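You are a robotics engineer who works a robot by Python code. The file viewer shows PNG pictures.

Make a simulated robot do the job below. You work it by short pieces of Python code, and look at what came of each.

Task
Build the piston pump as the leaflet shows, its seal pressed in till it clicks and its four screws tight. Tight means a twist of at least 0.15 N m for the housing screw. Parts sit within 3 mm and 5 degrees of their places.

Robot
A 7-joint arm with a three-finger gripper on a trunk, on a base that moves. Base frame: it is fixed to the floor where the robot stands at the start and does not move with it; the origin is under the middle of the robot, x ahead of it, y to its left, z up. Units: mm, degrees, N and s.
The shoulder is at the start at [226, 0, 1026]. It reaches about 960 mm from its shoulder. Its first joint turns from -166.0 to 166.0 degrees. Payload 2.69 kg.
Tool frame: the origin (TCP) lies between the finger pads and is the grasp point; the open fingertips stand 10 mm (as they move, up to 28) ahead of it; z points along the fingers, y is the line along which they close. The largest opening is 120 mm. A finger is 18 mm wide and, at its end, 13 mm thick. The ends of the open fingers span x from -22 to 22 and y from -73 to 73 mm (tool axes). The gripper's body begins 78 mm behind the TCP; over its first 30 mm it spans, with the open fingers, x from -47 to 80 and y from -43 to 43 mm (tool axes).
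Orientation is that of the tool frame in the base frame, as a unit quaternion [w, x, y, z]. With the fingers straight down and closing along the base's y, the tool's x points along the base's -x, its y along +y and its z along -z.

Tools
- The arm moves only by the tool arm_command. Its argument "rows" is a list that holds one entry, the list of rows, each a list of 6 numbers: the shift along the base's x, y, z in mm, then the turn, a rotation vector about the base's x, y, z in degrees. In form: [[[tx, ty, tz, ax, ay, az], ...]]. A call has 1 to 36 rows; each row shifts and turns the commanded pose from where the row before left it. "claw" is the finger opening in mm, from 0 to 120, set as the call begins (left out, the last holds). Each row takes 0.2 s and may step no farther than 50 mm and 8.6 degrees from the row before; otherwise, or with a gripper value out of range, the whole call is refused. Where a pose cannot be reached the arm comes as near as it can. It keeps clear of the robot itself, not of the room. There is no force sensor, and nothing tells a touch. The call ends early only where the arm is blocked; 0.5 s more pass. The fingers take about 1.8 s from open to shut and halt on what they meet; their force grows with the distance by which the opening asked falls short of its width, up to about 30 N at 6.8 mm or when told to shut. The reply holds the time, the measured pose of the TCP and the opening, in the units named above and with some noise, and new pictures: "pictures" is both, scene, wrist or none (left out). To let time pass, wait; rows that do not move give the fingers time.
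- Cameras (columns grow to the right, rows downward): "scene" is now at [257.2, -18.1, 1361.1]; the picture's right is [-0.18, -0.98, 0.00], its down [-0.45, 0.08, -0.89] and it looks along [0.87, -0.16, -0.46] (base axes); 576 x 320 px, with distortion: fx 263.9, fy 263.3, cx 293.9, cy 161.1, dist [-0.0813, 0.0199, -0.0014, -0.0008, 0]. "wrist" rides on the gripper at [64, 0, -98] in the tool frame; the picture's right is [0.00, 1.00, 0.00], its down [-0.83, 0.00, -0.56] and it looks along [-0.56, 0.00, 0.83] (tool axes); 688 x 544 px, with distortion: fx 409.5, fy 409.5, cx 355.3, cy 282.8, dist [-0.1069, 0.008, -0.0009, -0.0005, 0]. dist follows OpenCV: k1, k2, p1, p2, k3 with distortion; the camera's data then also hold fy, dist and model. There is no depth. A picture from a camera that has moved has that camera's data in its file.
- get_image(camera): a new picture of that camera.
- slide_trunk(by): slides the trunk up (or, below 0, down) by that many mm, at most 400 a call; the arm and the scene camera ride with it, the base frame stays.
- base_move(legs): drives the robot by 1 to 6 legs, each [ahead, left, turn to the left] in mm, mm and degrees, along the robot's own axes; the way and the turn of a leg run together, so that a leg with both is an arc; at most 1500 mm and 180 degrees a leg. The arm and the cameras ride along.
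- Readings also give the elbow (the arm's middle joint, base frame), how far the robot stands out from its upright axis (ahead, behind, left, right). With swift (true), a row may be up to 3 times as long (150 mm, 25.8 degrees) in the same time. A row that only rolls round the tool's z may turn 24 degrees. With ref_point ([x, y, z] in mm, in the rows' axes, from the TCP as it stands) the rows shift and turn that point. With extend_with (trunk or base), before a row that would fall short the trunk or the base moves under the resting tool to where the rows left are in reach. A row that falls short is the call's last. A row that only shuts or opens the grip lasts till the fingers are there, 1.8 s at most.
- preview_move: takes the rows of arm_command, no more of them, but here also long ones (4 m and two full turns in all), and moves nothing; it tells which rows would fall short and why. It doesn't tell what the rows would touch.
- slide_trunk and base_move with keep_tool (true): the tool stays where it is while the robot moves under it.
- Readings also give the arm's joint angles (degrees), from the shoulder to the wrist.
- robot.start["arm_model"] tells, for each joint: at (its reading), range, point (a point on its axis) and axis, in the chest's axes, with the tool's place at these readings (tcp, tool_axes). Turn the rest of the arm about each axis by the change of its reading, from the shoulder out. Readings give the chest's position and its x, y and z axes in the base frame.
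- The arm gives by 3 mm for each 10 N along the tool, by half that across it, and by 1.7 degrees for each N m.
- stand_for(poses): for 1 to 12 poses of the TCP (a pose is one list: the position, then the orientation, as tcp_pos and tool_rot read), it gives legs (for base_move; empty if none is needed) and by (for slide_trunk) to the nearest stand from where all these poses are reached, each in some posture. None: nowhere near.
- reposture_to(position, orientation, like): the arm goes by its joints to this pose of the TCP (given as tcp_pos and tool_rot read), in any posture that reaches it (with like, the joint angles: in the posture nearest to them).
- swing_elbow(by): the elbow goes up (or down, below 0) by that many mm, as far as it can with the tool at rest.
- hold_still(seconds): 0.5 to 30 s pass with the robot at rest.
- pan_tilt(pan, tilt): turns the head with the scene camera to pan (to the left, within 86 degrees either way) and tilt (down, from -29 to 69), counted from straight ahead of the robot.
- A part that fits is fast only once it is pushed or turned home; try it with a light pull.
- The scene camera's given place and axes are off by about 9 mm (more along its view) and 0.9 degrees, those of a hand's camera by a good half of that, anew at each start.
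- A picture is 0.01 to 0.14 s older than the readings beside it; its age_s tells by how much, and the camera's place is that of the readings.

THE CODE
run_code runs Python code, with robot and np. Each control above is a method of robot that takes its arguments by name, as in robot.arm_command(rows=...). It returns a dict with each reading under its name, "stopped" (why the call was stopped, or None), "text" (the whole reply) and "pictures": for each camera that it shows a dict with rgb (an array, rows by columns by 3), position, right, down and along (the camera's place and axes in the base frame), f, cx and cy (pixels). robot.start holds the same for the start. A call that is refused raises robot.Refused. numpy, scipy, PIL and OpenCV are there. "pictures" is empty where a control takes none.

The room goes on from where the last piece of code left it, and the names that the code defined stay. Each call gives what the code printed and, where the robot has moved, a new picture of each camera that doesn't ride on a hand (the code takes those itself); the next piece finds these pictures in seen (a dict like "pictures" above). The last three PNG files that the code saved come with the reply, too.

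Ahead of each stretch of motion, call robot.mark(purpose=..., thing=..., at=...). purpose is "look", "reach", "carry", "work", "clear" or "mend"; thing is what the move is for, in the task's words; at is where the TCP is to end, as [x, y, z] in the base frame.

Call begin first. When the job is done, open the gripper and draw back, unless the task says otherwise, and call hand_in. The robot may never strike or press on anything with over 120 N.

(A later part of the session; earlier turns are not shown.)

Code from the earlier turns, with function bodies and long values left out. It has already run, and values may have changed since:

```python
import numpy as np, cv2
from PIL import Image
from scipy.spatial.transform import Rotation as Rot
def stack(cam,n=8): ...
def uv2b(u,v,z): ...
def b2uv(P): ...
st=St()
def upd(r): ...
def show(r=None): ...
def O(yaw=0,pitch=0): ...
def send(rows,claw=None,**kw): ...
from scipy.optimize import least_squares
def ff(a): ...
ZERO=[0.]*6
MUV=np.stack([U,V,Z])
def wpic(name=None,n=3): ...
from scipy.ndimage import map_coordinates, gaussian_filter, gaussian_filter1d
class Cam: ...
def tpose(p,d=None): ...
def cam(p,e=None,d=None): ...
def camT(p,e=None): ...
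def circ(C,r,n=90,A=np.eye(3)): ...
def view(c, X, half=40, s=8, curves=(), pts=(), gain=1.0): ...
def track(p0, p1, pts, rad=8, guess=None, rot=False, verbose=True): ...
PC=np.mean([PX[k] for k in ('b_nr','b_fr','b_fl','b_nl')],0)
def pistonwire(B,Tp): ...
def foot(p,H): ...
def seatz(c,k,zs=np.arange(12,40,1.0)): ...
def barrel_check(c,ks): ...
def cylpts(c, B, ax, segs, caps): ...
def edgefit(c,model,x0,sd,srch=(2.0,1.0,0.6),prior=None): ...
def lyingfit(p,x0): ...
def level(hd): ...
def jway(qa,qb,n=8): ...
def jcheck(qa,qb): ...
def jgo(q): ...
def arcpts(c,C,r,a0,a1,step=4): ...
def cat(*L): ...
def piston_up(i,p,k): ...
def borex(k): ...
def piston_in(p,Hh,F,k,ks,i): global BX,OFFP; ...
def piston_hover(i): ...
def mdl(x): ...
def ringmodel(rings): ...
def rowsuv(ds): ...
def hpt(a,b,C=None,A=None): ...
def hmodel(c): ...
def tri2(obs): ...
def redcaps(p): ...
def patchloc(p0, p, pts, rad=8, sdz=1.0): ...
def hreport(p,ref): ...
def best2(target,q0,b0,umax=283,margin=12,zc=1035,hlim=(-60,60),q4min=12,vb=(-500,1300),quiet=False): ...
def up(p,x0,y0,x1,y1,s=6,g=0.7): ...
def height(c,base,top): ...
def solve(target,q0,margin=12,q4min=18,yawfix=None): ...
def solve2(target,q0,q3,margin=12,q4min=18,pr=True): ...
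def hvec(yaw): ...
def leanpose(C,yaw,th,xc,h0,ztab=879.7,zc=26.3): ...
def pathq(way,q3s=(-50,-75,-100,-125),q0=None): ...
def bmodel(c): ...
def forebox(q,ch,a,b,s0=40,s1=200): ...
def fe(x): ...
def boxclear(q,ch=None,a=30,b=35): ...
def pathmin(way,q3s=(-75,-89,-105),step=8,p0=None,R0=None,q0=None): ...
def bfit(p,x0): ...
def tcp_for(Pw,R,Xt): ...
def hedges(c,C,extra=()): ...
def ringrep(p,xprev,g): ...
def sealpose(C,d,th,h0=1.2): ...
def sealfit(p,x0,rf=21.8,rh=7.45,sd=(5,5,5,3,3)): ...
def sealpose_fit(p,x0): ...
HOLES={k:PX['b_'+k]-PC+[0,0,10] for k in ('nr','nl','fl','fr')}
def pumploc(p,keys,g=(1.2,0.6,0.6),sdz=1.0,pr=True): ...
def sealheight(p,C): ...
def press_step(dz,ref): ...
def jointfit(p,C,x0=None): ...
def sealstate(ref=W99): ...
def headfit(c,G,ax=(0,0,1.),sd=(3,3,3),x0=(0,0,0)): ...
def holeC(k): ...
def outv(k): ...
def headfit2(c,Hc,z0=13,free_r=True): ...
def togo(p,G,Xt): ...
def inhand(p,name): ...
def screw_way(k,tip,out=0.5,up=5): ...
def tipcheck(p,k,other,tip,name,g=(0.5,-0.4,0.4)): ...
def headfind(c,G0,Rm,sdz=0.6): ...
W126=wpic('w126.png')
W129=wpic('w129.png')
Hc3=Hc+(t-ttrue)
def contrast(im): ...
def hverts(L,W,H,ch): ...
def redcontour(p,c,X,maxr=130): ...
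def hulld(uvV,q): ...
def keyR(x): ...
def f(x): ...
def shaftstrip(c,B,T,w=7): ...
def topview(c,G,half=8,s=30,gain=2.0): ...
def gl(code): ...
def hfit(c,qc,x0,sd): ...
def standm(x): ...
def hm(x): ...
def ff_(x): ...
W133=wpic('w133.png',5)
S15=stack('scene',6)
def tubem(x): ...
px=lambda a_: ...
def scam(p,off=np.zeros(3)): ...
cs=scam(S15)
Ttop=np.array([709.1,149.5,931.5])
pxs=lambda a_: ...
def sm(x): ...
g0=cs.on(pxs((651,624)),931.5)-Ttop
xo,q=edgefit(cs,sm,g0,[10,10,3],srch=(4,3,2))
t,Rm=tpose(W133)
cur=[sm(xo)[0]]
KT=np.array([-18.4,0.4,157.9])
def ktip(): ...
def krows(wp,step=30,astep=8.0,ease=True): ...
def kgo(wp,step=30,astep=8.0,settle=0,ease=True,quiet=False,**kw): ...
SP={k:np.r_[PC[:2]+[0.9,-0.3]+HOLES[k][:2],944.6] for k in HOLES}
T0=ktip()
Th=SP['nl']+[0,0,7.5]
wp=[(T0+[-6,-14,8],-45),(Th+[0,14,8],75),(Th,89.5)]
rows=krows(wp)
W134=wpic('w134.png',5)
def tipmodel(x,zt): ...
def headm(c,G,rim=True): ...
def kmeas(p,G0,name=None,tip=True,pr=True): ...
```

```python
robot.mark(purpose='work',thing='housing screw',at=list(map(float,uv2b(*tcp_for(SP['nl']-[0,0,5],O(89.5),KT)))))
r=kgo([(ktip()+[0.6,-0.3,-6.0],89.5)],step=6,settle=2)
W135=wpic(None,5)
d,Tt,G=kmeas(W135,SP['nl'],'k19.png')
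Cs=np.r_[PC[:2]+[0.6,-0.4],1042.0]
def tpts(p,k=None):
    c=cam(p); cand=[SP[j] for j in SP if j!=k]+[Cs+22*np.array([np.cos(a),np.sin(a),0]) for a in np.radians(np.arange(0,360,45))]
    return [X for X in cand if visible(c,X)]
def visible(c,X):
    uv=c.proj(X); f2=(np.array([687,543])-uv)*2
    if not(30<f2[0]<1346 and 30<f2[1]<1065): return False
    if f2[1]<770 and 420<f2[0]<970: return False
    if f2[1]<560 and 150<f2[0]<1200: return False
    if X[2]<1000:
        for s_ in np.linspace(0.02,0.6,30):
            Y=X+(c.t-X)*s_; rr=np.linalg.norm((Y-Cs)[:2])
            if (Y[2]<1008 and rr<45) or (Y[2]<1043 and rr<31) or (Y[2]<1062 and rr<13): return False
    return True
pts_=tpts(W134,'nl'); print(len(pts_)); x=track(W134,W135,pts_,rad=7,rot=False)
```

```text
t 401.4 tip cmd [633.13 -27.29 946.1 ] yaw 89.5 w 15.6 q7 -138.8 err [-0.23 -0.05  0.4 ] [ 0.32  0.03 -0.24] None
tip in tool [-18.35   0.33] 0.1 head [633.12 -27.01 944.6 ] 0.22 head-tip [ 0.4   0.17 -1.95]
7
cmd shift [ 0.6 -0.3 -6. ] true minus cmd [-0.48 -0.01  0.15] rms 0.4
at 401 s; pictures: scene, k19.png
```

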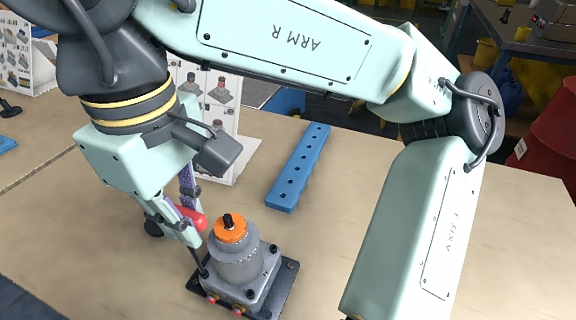

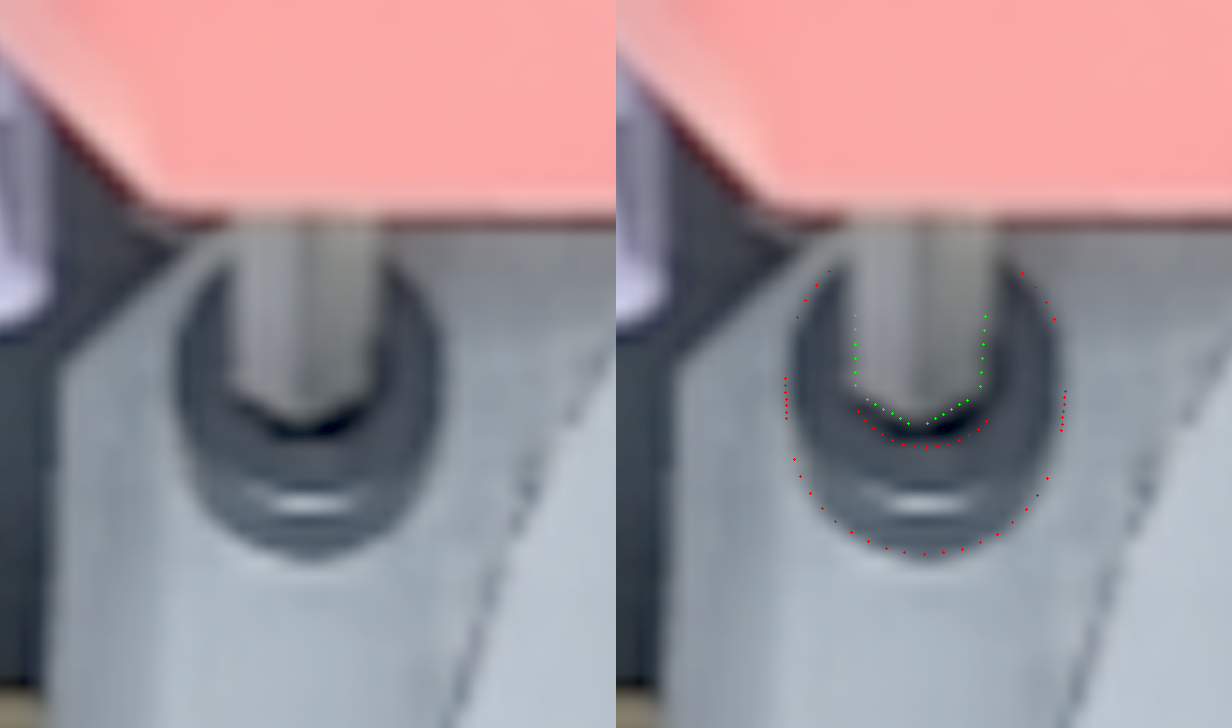

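```python
T0=ktip()
r=kgo([(T0+[0.3,0.05,-1.0],89.5),(T0+[0.3,0.05,-6.5],89.5)],step=3.5,settle=2)
W136=wpic(None,5)
d,Tt,G=kmeas(W136,SP['nl'],'k20.png',tip=False)
x=track(W135,W136,pts_,rad=7,rot=False); x=track(W135,W136,pts_,rad=7,rot=True)
def hshift(p0,p1):
    # handle's motion in the picture (px), near end and far end
    o=[]
    for (cx_,cy_,h) in ((701,700,22),(697,240,18)):
        q_=ff((cx_,cy_)).astype(int); A=p0['rgb'][q_[1]-h:q_[1]+h,q_[0]-36:q_[0]+36].astype(np.float32); B_=p1['rgb'][q_[1]-h:q_[1]+h,q_[0]-36:q_[0]+36].astype(np.float32)
        red=lambda f:cv2.GaussianBlur(np.clip((f[...,0]-0.5*(f[...,1]+f[...,2]))/(f.sum(2)/3+20)/0.35,0,1),(0,0),1.0)
        try: _,M=cv2.findTransformECC(red(A),red(B_),np.eye(2,3,dtype=np.float32),cv2.MOTION_TRANSLATION); o+=[-M[0,2],-M[1,2]]
        except Exception: o+=[np.nan]*2
    return np.array(o)
print('handle px',hshift(W133,W135),hshift(W135,W136))
```

```text
t 402.5 tip cmd [633.43 -27.24 939.6 ] yaw 89.5 w 15.6 q7 -138.7 err [-2.45  1.06 -0.2 ] [ 0.24  0.1  -0.24] None
tip in tool [-18.4   0.4] 0 head [632.   -27.24 944.6 ] 0.26 head-tip [-0.05 -0.11  4.87]
cmd shift [ 0.3   0.05 -6.5 ] true minus cmd [0.26 0.17 0.22] rms 0.37
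cmd shift [ 0.3   0.05 -6.5 ] true minus cmd [ 0.41  0.23  0.16 -0.03  0.09  0.  ] rms 0.37
handle px [-0.13  2.35 -0.33  0.01] [-0.16 -0.26 -0.11  0.02]
at 403 s; pictures: scene, k20.png
```

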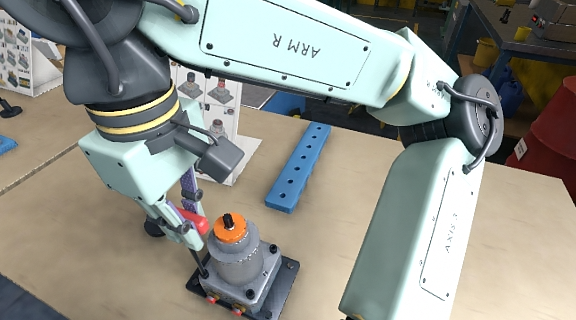

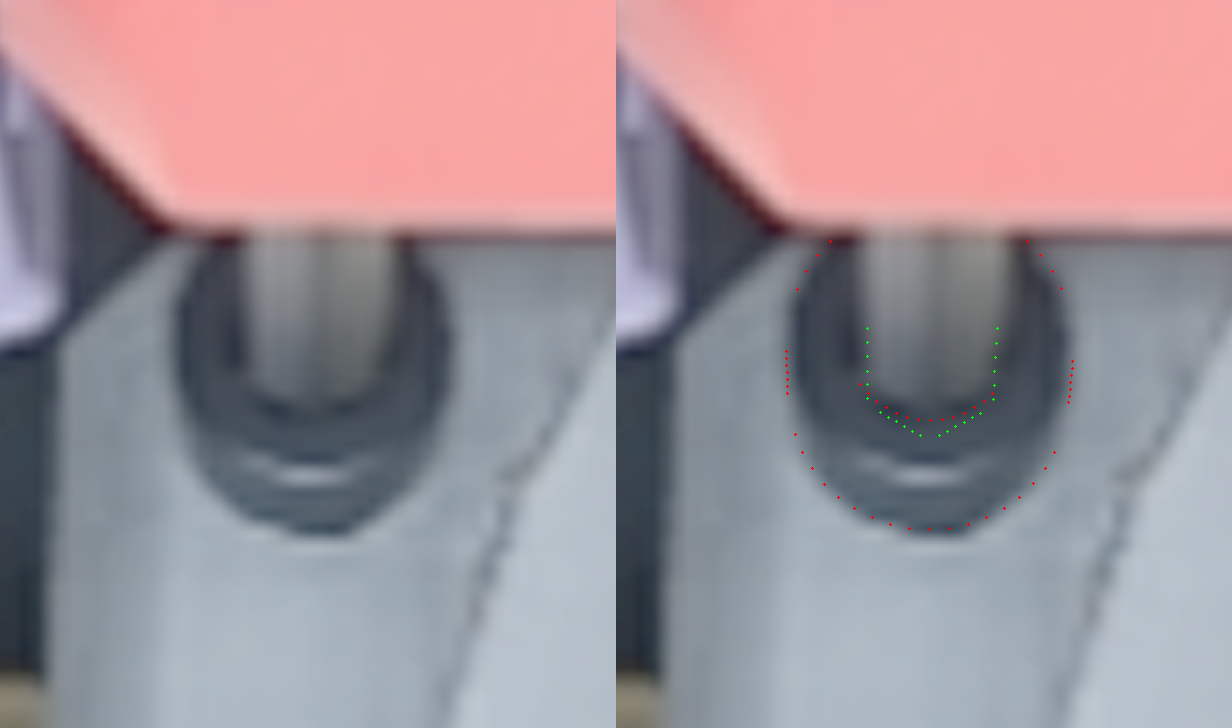

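```python
S16=stack('scene',8)
T0=ktip(); AX=np.array([633.1,-27.15])
r=kgo([(np.r_[AX,T0[2]-1.0],70),(np.r_[AX,T0[2]-1.5],-10.5)],settle=1)
W137=wpic('w137.png',5); S17=stack('scene',8)
d,Tt,G=kmeas(W137,SP['nl'],'k21.png',tip=False)
Image.fromarray(np.hstack([up(S,185,250,230,295,16,0.7) for S in (S16,S17)])).save('k22.png')
print(hshift(W136,W137))
```

```text
t 405.7 tip cmd [633.1  -27.15 938.1 ] yaw -10.5 w 15.6 q7 -44.4 err [-1.84 -0.08  0.3 ] [ 0.23  0.11 -0.01] None
tip in tool [-18.4   0.4] 0 head [632.04 -26.89 944.6 ] 0.15 head-tip [-0.17  0.1   5.72]
[ 0.91 -2.35  1.35  0.81]
at 406 s; pictures: scene, w137.png, k21.png, k22.png
```

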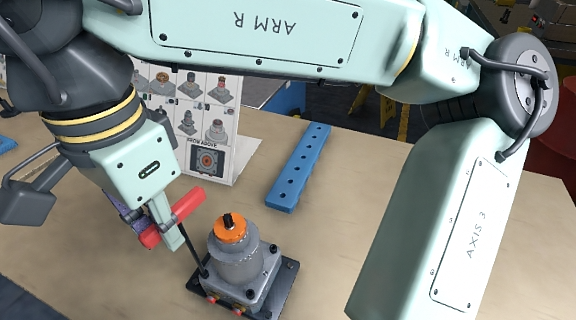

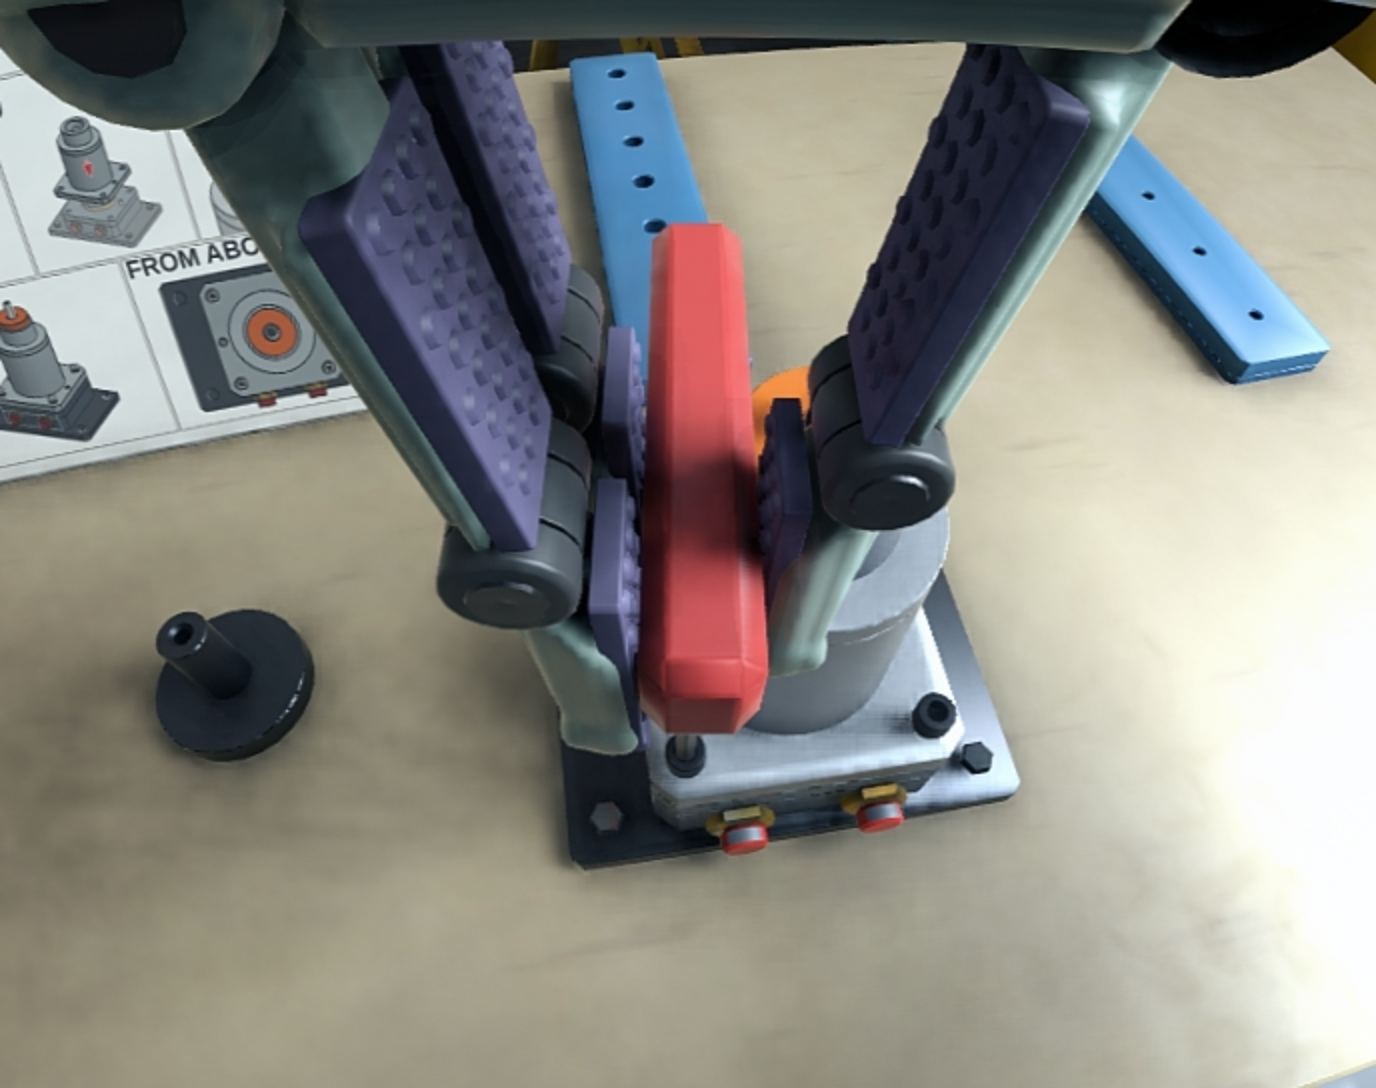

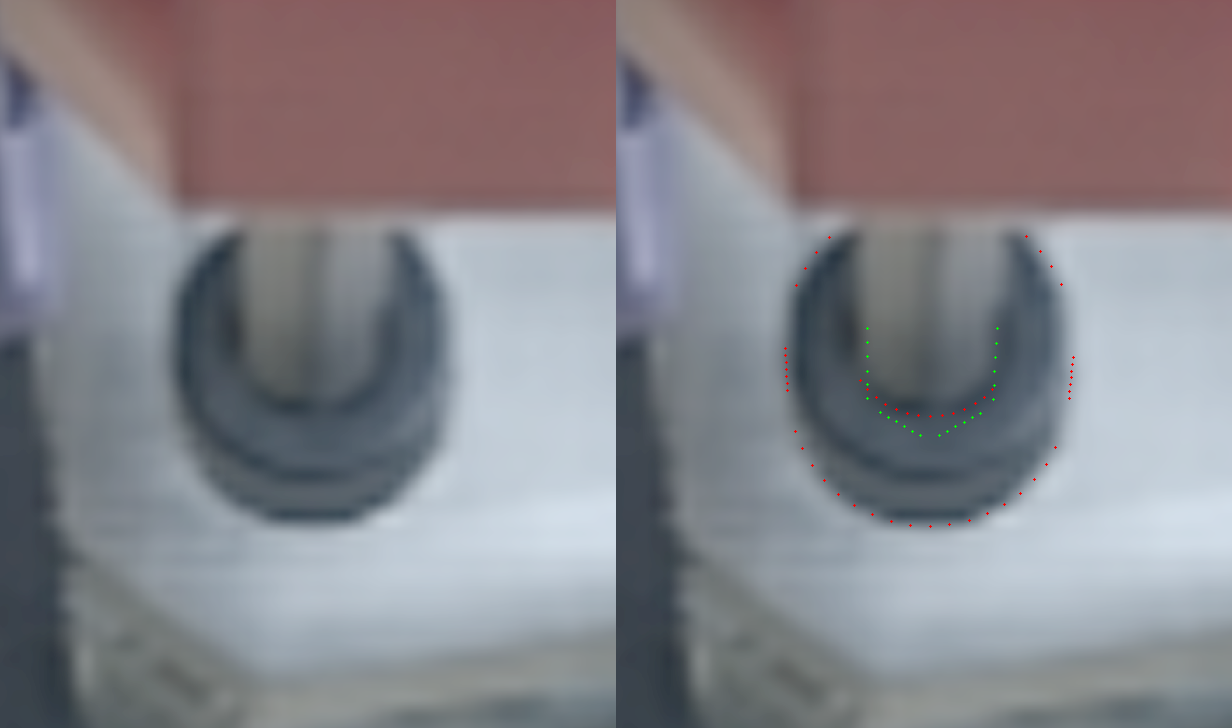

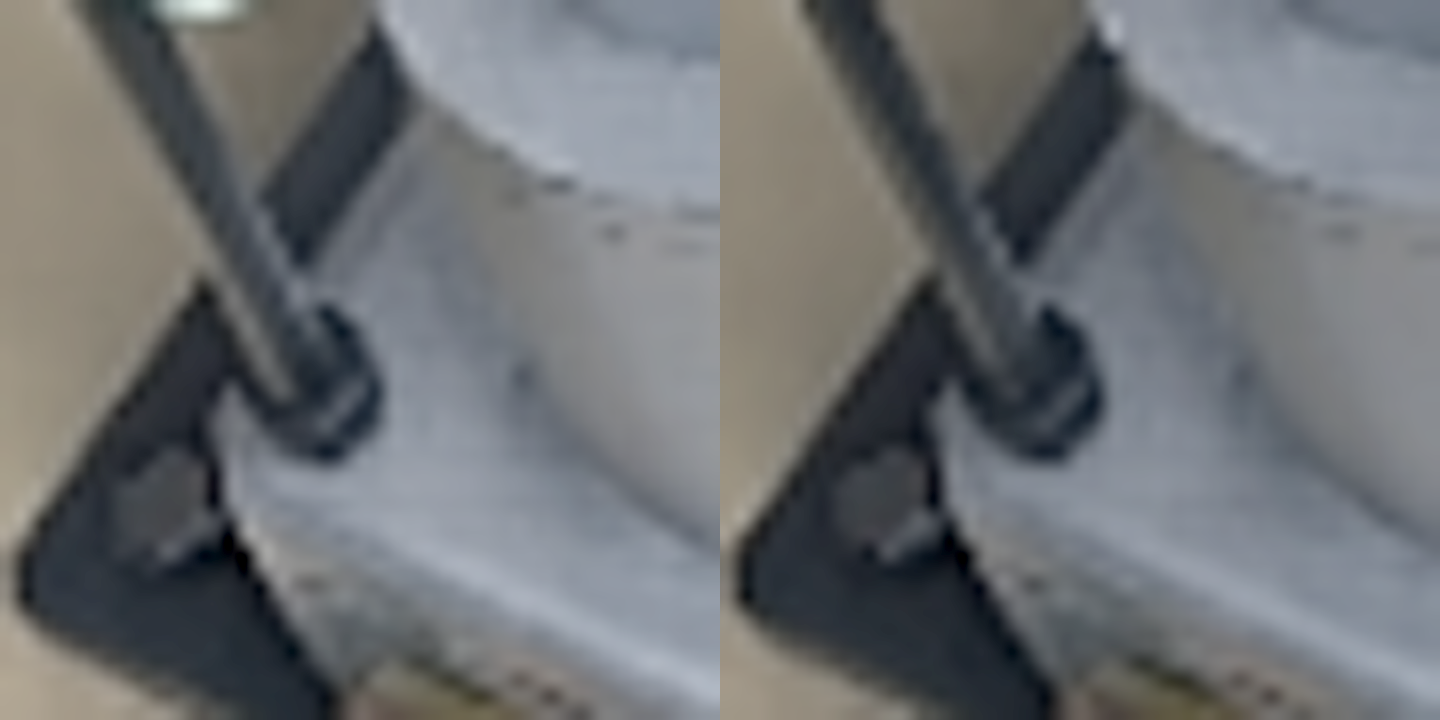

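```python
Image.fromarray(np.hstack([up(S,190,255,220,290,20,0.6) for S in (S15,S16,S17)])).save('k23.png')
Image.fromarray(np.hstack([up(S,235,235,295,310,10,0.6) for S in (S15,S16,S17)])).save('k24.png')
```

```text
at 406 s; pictures: k23.png, k24.png
```

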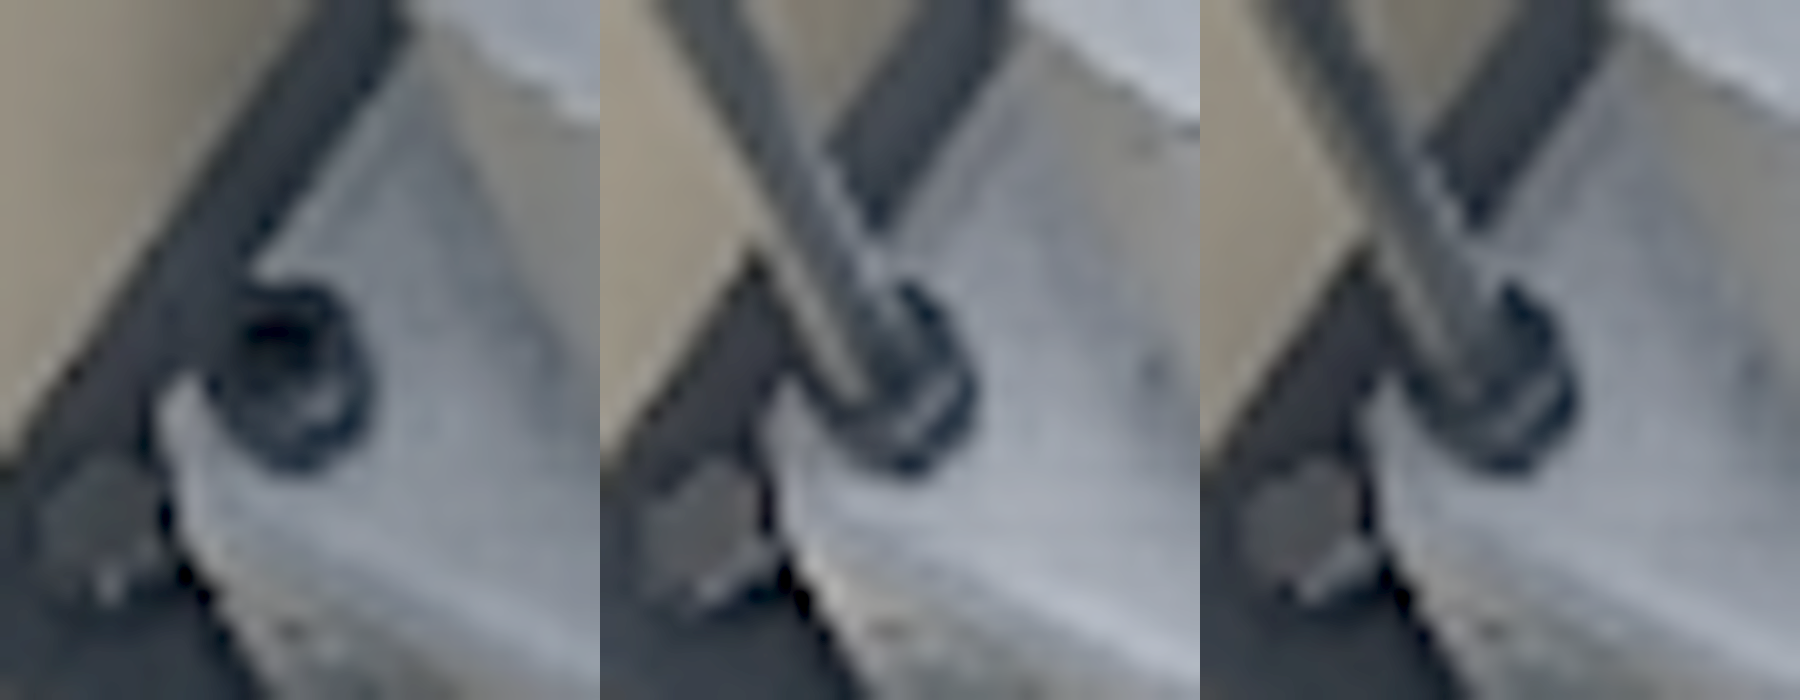

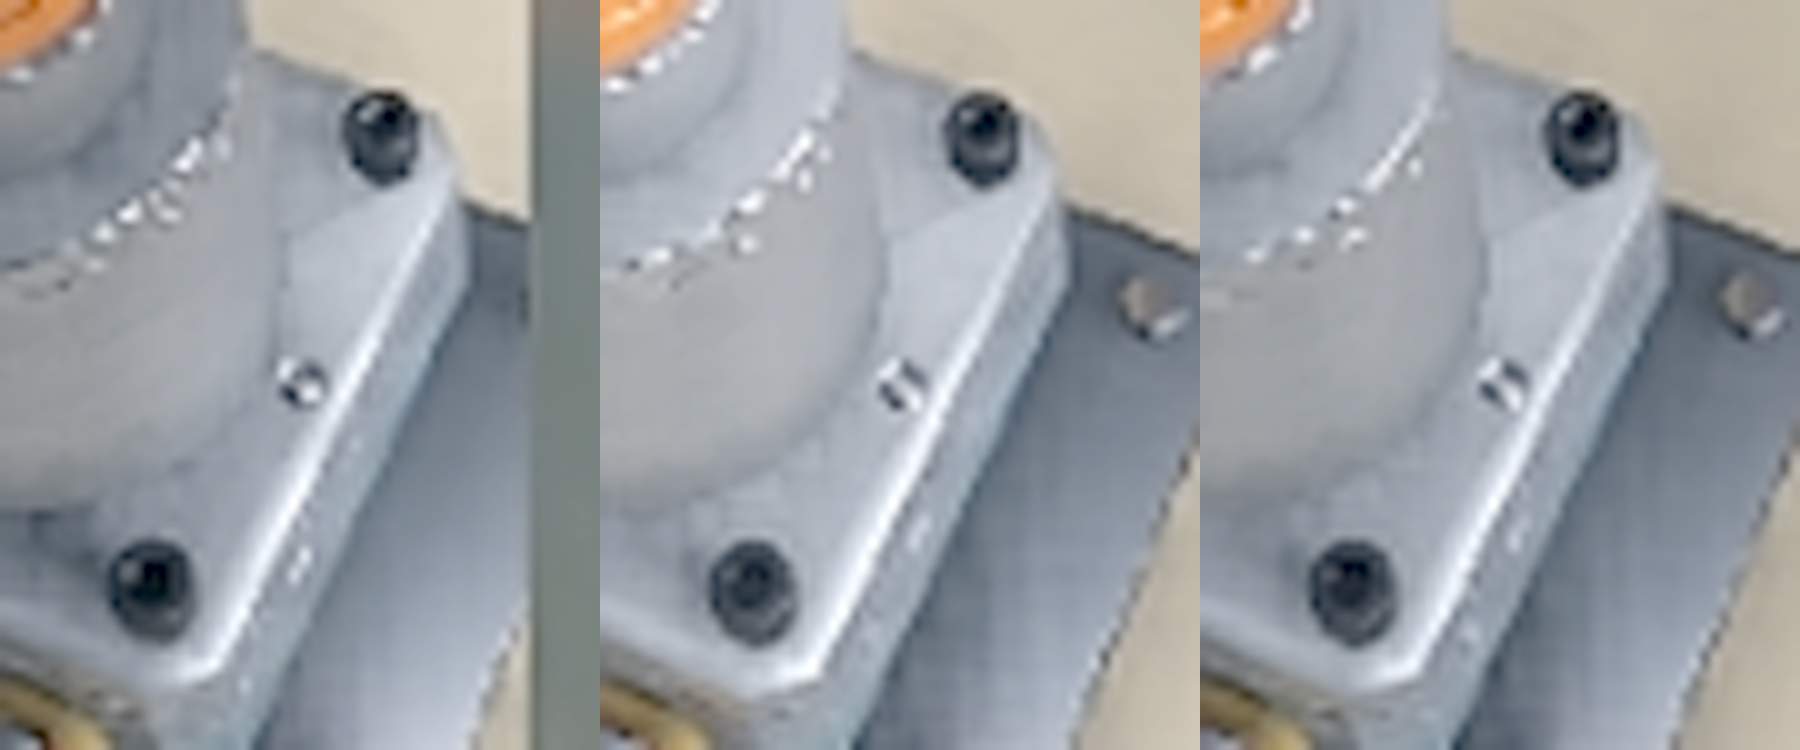

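```python
T0=ktip()
r=kgo([(T0+[0,0,-2.0],st.kyaw)],step=2,settle=1)
W138=wpic(None,5)
def feat(p,k):
    c=cam(p); b0=np.r_[PC[:2]+[0.6,-0.4],0]
    cand=[SP[j] for j in SP if j!=k]+[Cs+22*np.array([np.cos(a),np.sin(a),0]) for a in np.radians(np.arange(0,360,45))]
    cand+=[X for X in FEAT]
    return [X for X in cand if visible(c,X)]
c=cam(W137)
FEAT=[c.on(ff(a),z) for a,z in (((607,817),892),((977,757),892),((743,835),915),((879,812),915),((182,630),931.5))]
print(FEAT)
pts_=feat(W137,'nl'); print(len(pts_)); x=track(W137,W138,pts_,rad=8)
d,Tt,G=kmeas(W138,SP['nl'],None,tip=False); print(hshift(W137,W138))
```

```text
t 406.2 tip cmd [633.1  -27.15 936.1 ] yaw -10.5 w 15.6 q7 -44.3 err [-2.24 -0.01  2.3 ] [ 0.23 -0.   -0.01] None
[array([629.21,   2.  , 892.  ]), array([ 625.45, -137.92,  892.  ]), array([609.72, -42.27, 915.  ]), array([608.53, -88.71, 915.  ]), array([710.6 , 147.94, 931.5 ])]
5
cmd shift [ 0.  0. -2.] true minus cmd [0.04 0.07 2.16] rms 0.07
tip in tool [-18.4   0.4] 0 head [631.3  -26.94 944.6 ] 0.18 head-tip [-0.46  0.14  6.71]
[ 0.01 -0.09  0.01 -0.02]
at 406 s; pictures: scene
```

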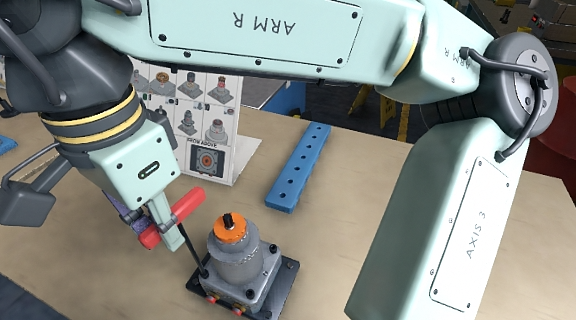

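```python
r=kgo([(np.r_[AX,936.9],-25),(np.r_[AX,936.3],-215.5)],settle=1)
W139=wpic('w139.png',5); S18=stack('scene',8)
Image.fromarray(np.hstack([up(S,190,255,220,290,20,0.6) for S in (S16,S17,S18)])).save('k25.png')
print(st.r["joints allow a turn about the tool's z of"])
```

```text
t 412.0 tip cmd [633.1  -27.15 936.3 ] yaw -215.5 w 15.6 q7 148.9 err [-0.34  1.65  2.8 ] [0.07 0.34 0.14] None
[20.0, -330.0]
at 412 s; pictures: scene, w139.png, k25.png
```

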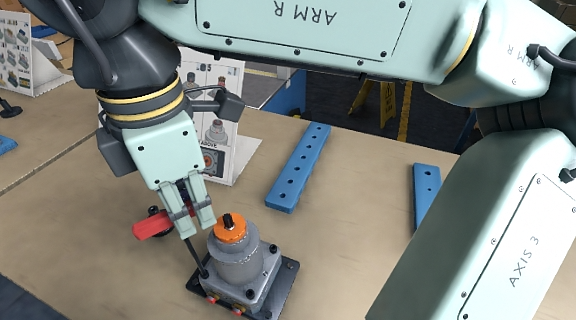

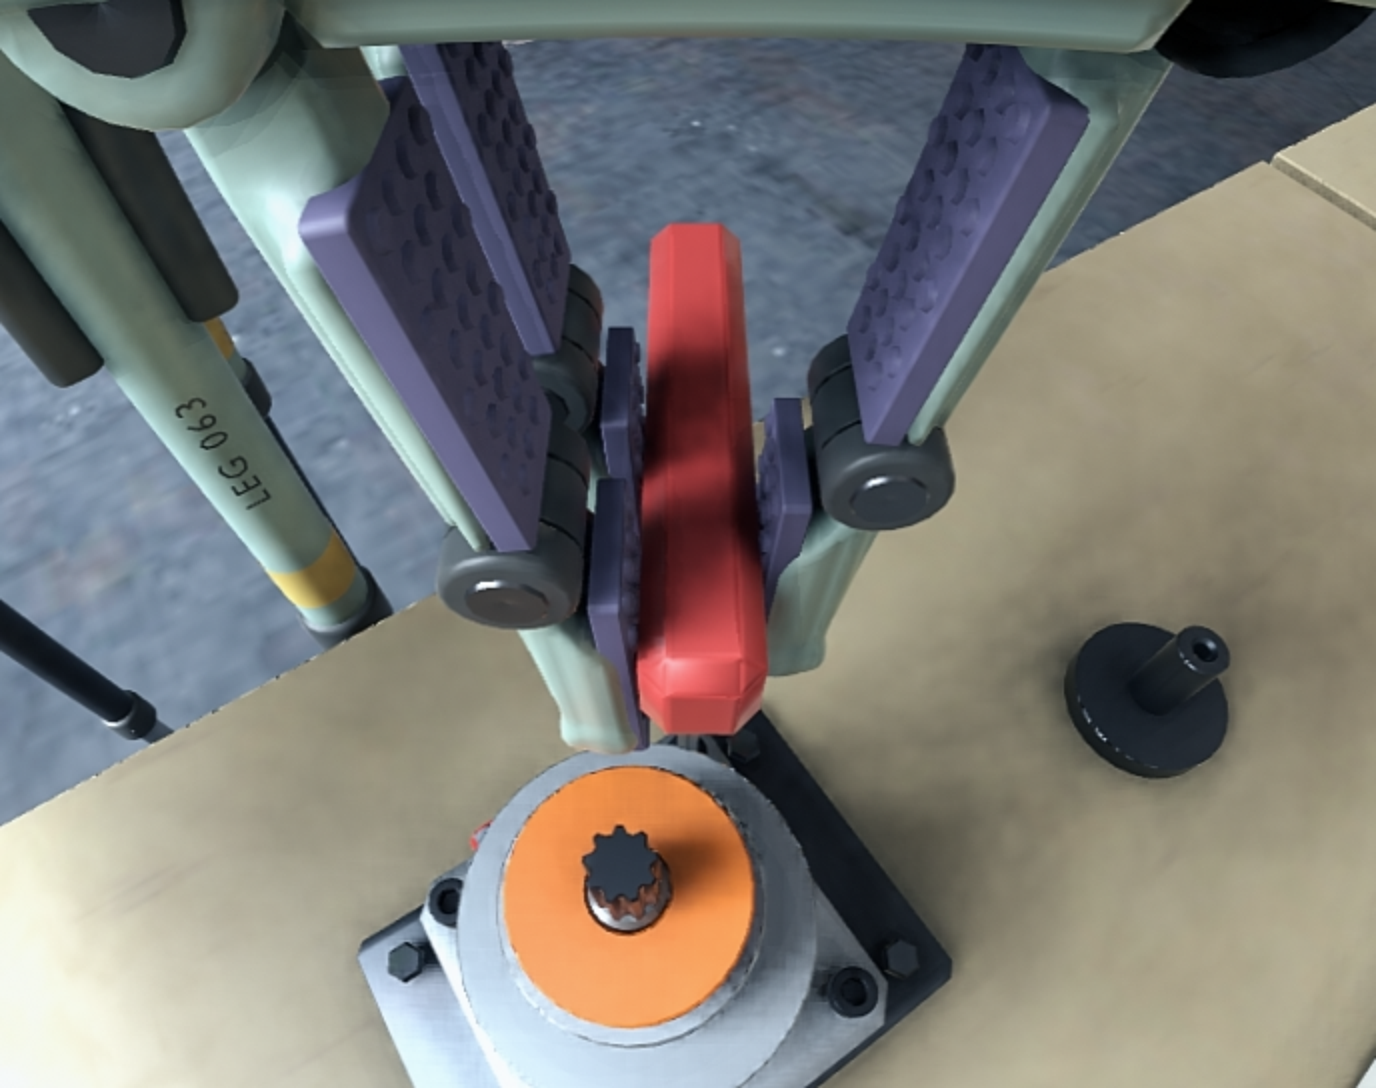

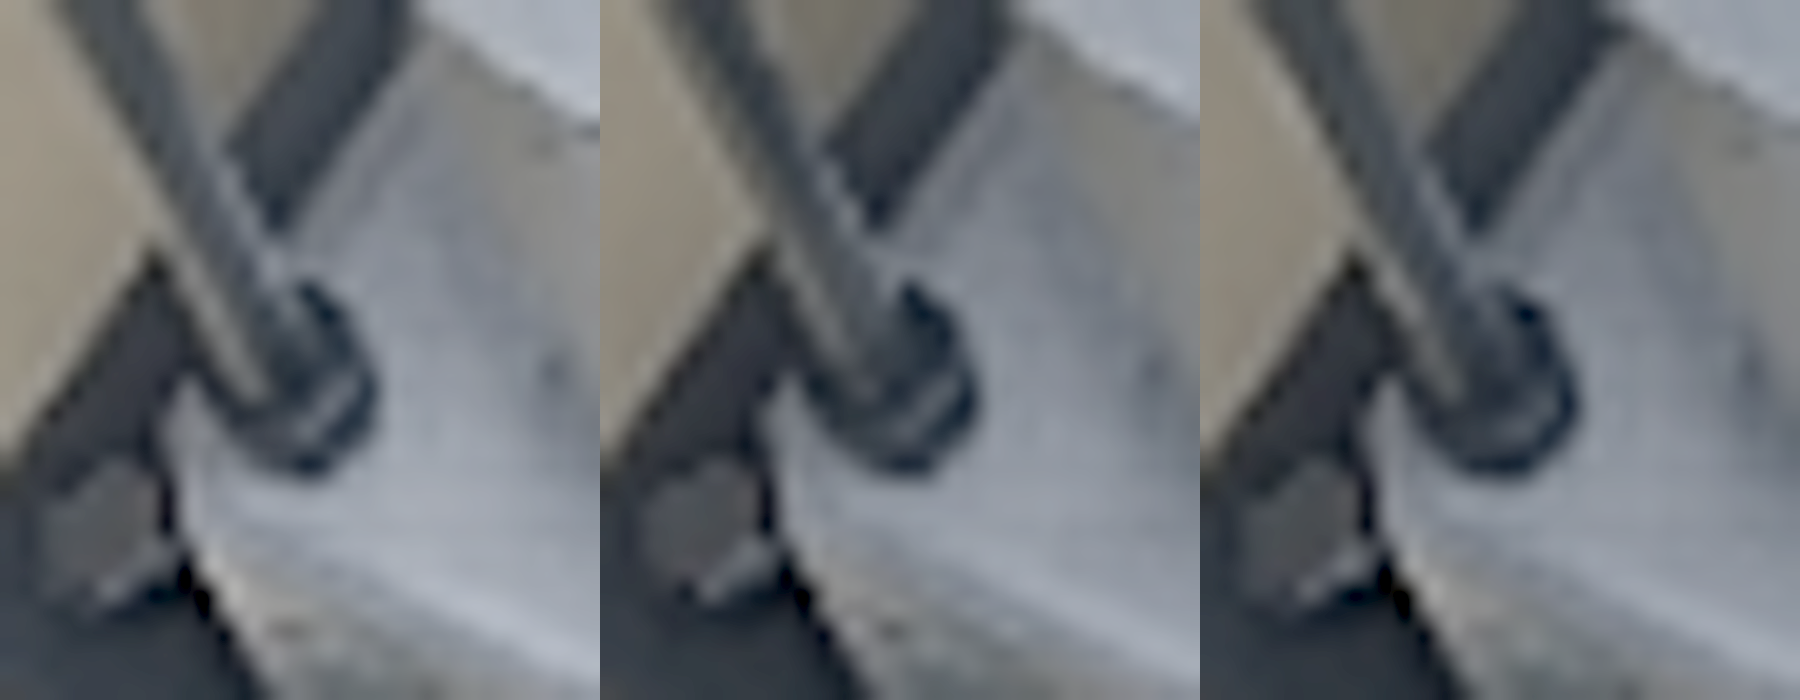

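```python
def sealfit(p,name=None):
    c=cam(p); f_=p['rgb'].astype(np.float32); sO=(f_[...,0]-f_[...,2])/(f_.sum(2)/3+20)
    C0=Cs.copy(); th=np.radians(np.arange(0,360,4)); e=np.c_[np.cos(th),np.sin(th),0*th]
    x=np.zeros(3)
    for span in (3,1.2):
        o=np.linspace(-span,span,41); uv=c.proj((C0+x)+e[:,None]*(22+o)[None,:,None]); I=map_coordinates(cv2.GaussianBlur(sO,(0,0),0.6),[uv[...,1],uv[...,0]],order=1)
        # side of the seal is seen on the arc facing the camera: model the outline of the cylinder
        pts=[]
        for i_ in range(len(th)):
            a,b=I[i_,:4].mean(),I[i_,-4:].mean()
            if a>0.5 and b<0.2:
                j=np.where(I[i_]<(a+b)/2)[0][0]; fr=(I[i_,j-1]-(a+b)/2)/(I[i_,j-1]-I[i_,j]); pts.append(uv[i_,j-1]+(uv[i_,j]-uv[i_,j-1])*fr)
        pts=np.array(pts)
        def g(x):
            Vt=np.r_[circ(C0+x-[0,0,0.5],22,120)[:-1],circ(C0+x-[0,0,8.5],22,120)[:-1]]; return hulld(c.proj(Vt),pts)
        s_=least_squares(g,x,loss='soft_l1',f_scale=0.2); x=s_.x
    return x,len(pts),np.median(np.abs(s_.fun))
for nm,p in (('134',W134),('135',W135),('136',W136),('139',W139)):
    x,n,q=sealfit(p); t,Rm=tpose(p); print(nm,x,n,round(q,2),'tip z rel seal',(t+Rm@KT)[2]-x[2],'cmd',(b2uv(p['cp'])+MUV@p['cR']@KT)[2],'reading',(b2uv(p['tp'])+MUV@p['tR']@KT)[2])
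```

```text
134 [ 0.18  0.25 -0.84] 69 0.19 tip z rel seal 953.2045987772632 cmd 952.0999999999999 reading 952.5819886648943
135 [ 1.06  0.31 -0.05] 68 0.17 tip z rel seal 946.6008859187531 cmd 946.0999999999999 reading 946.6060671441962
136 [-0.1   0.16 -0.12] 68 0.16 tip z rel seal 939.8451599100531 cmd 939.5999999999999 reading 939.4819886648942
139 [ 0.19  0.81 -0.82] 90 0.16 tip z rel seal 938.6418870752266 cmd 936.3000000000001 reading 939.2111953973066
at 412 s; pictures: none, as the robot has not moved
```

```python
TURN={'nl':305.0,'fr':0.,'fl':0.,'nr':0.}
def headz(k): return 944.4-1.25*TURN[k]/360
def windback(k,by=303,fast=22.0):
    T0=ktip(); hz=headz(k); y=st.kyaw
    rows=krows([(np.r_[T0[:2],hz+3.5],y)],step=6,ease=False)
    p_=st.cp.copy()
    # second part is built from the pose after the lift
    cp0,cR0=st.cp.copy(),st.cR
    st.cp=cp0+np.sum([x[:3] for x in rows],0)
    rows+=krows([(np.r_[T0[:2],hz+4.0],y+25),(np.r_[AX,hz+4.0],y+by-25),(np.r_[AX,hz+2.3],y+by)],astep=fast)
    st.cp,st.cR=cp0,cR0
    return rows,y+by
rows,y1=windback('nl')
print(len(rows))
try:
    r=send(rows+[ZERO]*2); print('plain rows accepted')
except robot.Refused as e:
    print('refused:',e); r=None
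if r is not None:
    st.kyaw=y1; show(); print(ktip(),b2uv(st.p-st.cp))
    W140=wpic(None,5); d,Tt,G=kmeas(W140,np.r_[SP['nl'][:2],headz('nl')],'k26.png'); print(sealfit(W140))
```

```text
17
refused: row 3 steps farther than a row can; nothing moved
at 412 s; pictures: scene
```

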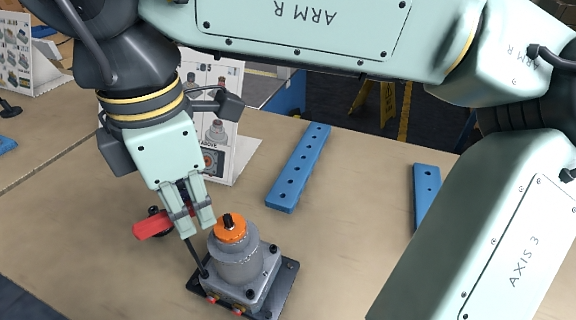

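```python
def sendref(rows,**kw):
    # rows: shift of the tip (uv) and yaw step
    ref=st.cR.apply(KT); R_=[[float(v) for v in np.r_[uv2b(*x[:3]),0,0,x[3]]] for x in rows]
    assert len(R_)<=36
    r=robot.arm_command(rows=[R_],ref_point=[float(v) for v in ref],**kw); upd(r)
    tp_=st.cp+ref
    for x in R_:
        tp_=tp_+np.array(x[:3]); st.cR=Rot.from_rotvec(np.radians(x[3:]))*st.cR; st.kyaw+=x[5]
    st.cp=tp_-st.cR.apply(KT)
    if r['stopped']: print('STOPPED',r['text'])
    return r
def rollrows(by,fast=22.0):
    n=int(np.ceil(abs(by)/fast+0.9)); wg=np.ones(n); wg[0]=0.6; wg[-1]=0.5
    return [[0,0,0,by*w_/wg.sum()] for w_ in wg]
T0=ktip(); hz=headz('nl'); up_=hz+3.3-T0[2]
rows=[[0,0,up_*0.5,0],[0,0,up_*0.5,0]]+rollrows(303)+[[0,0,-1.0,0],[0,0,0,0]]
try:
    r=sendref(rows); print('accepted')
except robot.Refused as e:
    print('refused:',e); r=None
if r is not None:
    show(); print(ktip(),st.kyaw,b2uv(st.p-st.cp))
    W140=wpic(None,5); d,Tt,G=kmeas(W140,np.r_[SP['nl'][:2],headz('nl')],'k26.png'); print(sealfit(W140))
```

```text
refused: row 3 steps farther than a row can; nothing moved
at 412 s; pictures: scene
```

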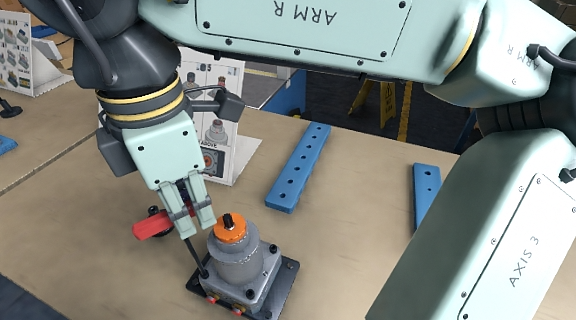

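```python
def windback(k,by=303,fast=17.0,end=2.3):
    T0=ktip(); hz=headz(k); y=st.kyaw
    rows=krows([(np.r_[T0[:2],hz+3.8],y)],step=6,ease=False)
    cp0=st.cp.copy(); st.cp=cp0+np.sum([x[:3] for x in rows],0)
    r2=krows([(np.r_[AX,hz+3.8],y+by-40),(np.r_[AX,hz+end],y+by)],astep=fast); st.cp=cp0
    r=send(rows+[ZERO]+r2+[ZERO]*2,swift=True); st.kyaw=y+by
    print('t',r['t'],'yaw',st.kyaw,'q7',st.q[6],'w',st.w,'err',b2uv(st.p-st.cp),r['stopped']); return r
r=windback('nl')
W140=wpic(None,5); d,Tt,G=kmeas(W140,np.r_[SP['nl'][:2],headz('nl')],'k26.png'); print(sealfit(W140)); print(hshift(W135,W140))
```

```text
t 417.1 yaw 87.5 q7 -138.7 w 15.6 err [-0.64  1.63  1.56] None
tip in tool [-17.97   0.04] 0.16 head [632.   -26.93 943.34] 0.15 head-tip [-0.92 -0.43 -3.42]
(array([ 0.04,  0.4 , -0.58]), 69, np.float64(0.1732355538788113))
[ 0.12 -0.2  -0.91  0.08]
at 417 s; pictures: scene, k26.png
```

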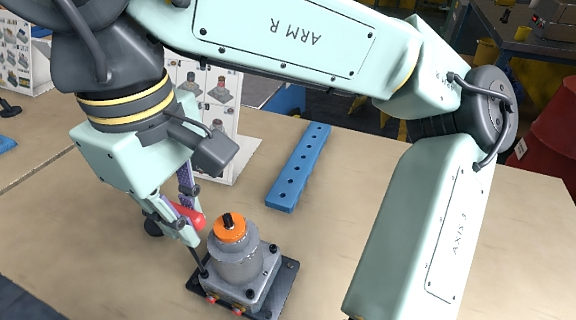

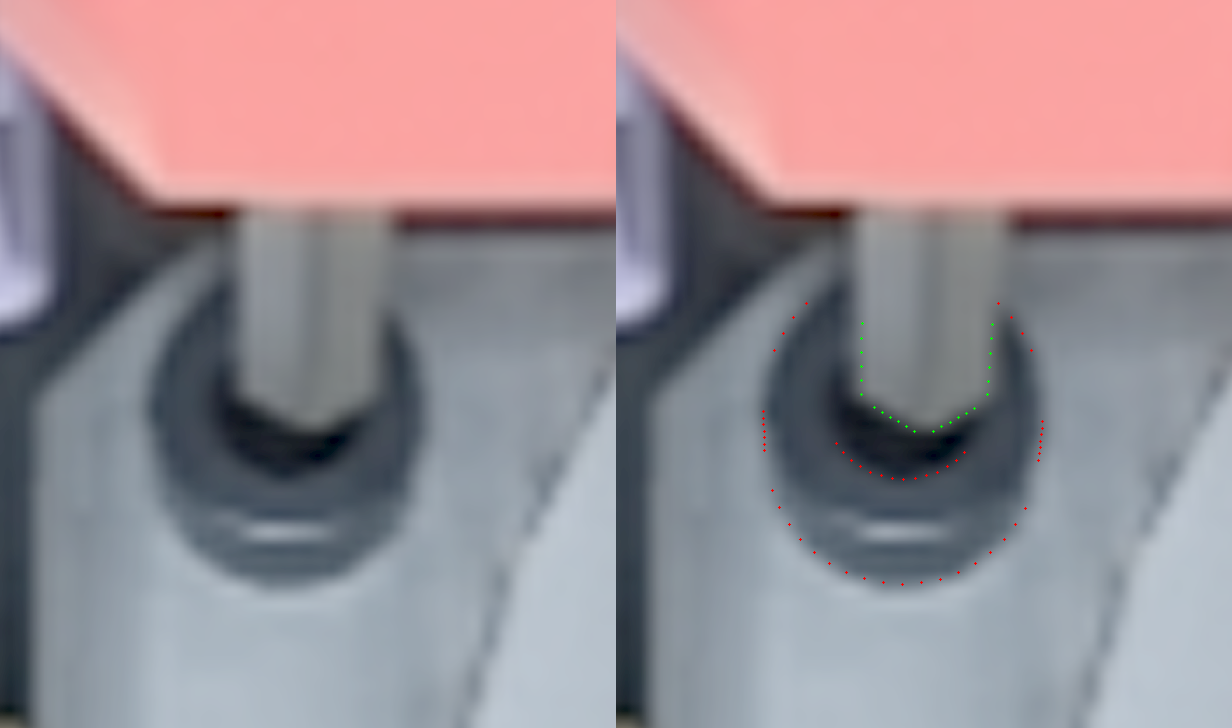

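```python
def kinsert(k,d,pre=1.2):
    T0=ktip(); hz=headz(k); y=st.kyaw; A=T0[:2]+d[:2]
    rows=krows([(np.r_[A,min(T0[2],hz+1.2)],y)],step=5,ease=False)
    cp0=st.cp.copy(); st.cp=cp0+np.sum([x[:3] for x in rows],0)
    r2=krows([(np.r_[A,hz-5.0-pre],y)],step=4,ease=False); st.cp=cp0
    r=send(rows+r2+[ZERO]); return r
def depth(p,k):
    t,Rm=tpose(p); zr=(b2uv(p['tp'])+MUV@p['tR']@KT)[2]; zs=np.nan
    try:
        x,n,q=sealfit(p)
        if n>35 and q<0.3: zs=(t+Rm@KT)[2]-x[2]
    except Exception: pass
    print('  %s turn %.0f: tip z seal %.2f reading %.2f cmd %.2f | expected seat %.2f | w %.1f'%(k,TURN[k],zs,zr,(b2uv(p['cp'])+MUV@p['cR']@KT)[2],headz(k)-4.65,p['w']))
    return zs if np.isfinite(zs) else zr
def stroke(k,by,astep=15.0,pre=1.2,settle=1):
    TURN[k]+=by; y=st.kyaw; z1=headz(k)-5.0-pre; T0=ktip()
    f_=min(30/by,1.0)
    wp=[(np.r_[AX,T0[2]+(z1-T0[2])*f_],y-by*f_)]+([(np.r_[AX,z1],y-by)] if f_<1 else [])
    rows=krows(wp,astep=astep)
    kw=dict(swift=True) if astep>8.5 else {}
    r=send(rows+[ZERO]*settle,**kw); st.kyaw=y-by
    print('t',r['t'],'yaw',st.kyaw,'q7',st.q[6],'w',st.w,'err',b2uv(st.p-st.cp),np.degrees((st.R*st.cR.inv()).as_rotvec()),r['stopped']); return r
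KT=Tt.copy(); AX=np.array([633.0,-27.5])
r=kinsert('nl',d); W141=wpic(None,3); z=depth(W141,'nl')
assert z<headz('nl')-3.2
r=stroke('nl',305); W142=wpic(None,3); z=depth(W142,'nl')
```

```text
nl turn 305: tip z seal 938.96 reading 938.40 cmd 937.14 | expected seat 938.69 | w 15.6
t 423.1 yaw -217.5 q7 151.1 w 15.6 err [-1.11  1.05  1.72] [ 0.05  0.22 -0.19] None
  nl turn 610: tip z seal 937.67 reading 937.87 cmd 936.08 | expected seat 937.63 | w 15.6
at 423 s; pictures: scene
```

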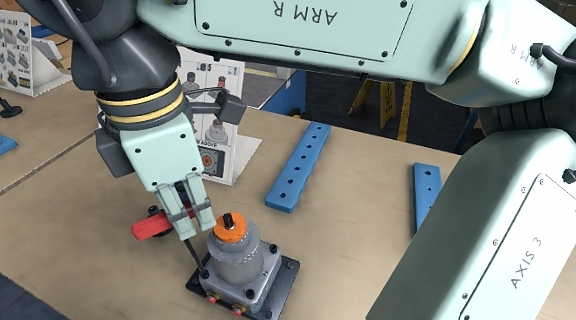

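```python
ims=[]
for p,g in ((W129,Hc3-HOLES['nr']+HOLES['fr']),(W126,PC+[1.21,-0.18,0.41]+HOLES['fr'])):
    c=cam(p); ax=np.array([0,0,1.])
    def m(x):
        B_=g+[x[0],x[1],0]; 
        P1,N1=cylpts(c,B_+ax*x[2],ax,[],[(-0.4,x[4]-0.05,-1),(-0.4,x[4]-0.05,1)])
        P2,N2=cylpts(c,B_+ax*x[3],ax,[(1,7,x[4])],[(0.4,x[4]-0.05,1)])
        P3,N3=cylpts(c,B_,ax,[],[(0,4.9,1)])
        return np.r_[P1,P2,P3[3:-3]],np.r_[N1,N2,N3[3:-3]]
    x,q=edgefit(c,m,[0,0,13.4,5.3,6.4],[1,1,2,2,0.3],srch=(1.0,0.7,0.5)); print(x,q)
    ims+= [view(c,g+[0,0,7],(24,28),12,gain=2.2),view(c,g+[0,0,7],(24,28),12,gain=2.2,curves=[m(x)[0]])]
Image.fromarray(np.vstack([np.hstack(ims[:2]),np.hstack(ims[2:])])).save('k27.png')
```

```text
[-0.11  0.45 12.8   4.3   6.38] 0.11791646930692162
[-0.07  0.31 12.96  4.28  6.33] 0.12006091492332435
at 423 s; pictures: k27.png
```

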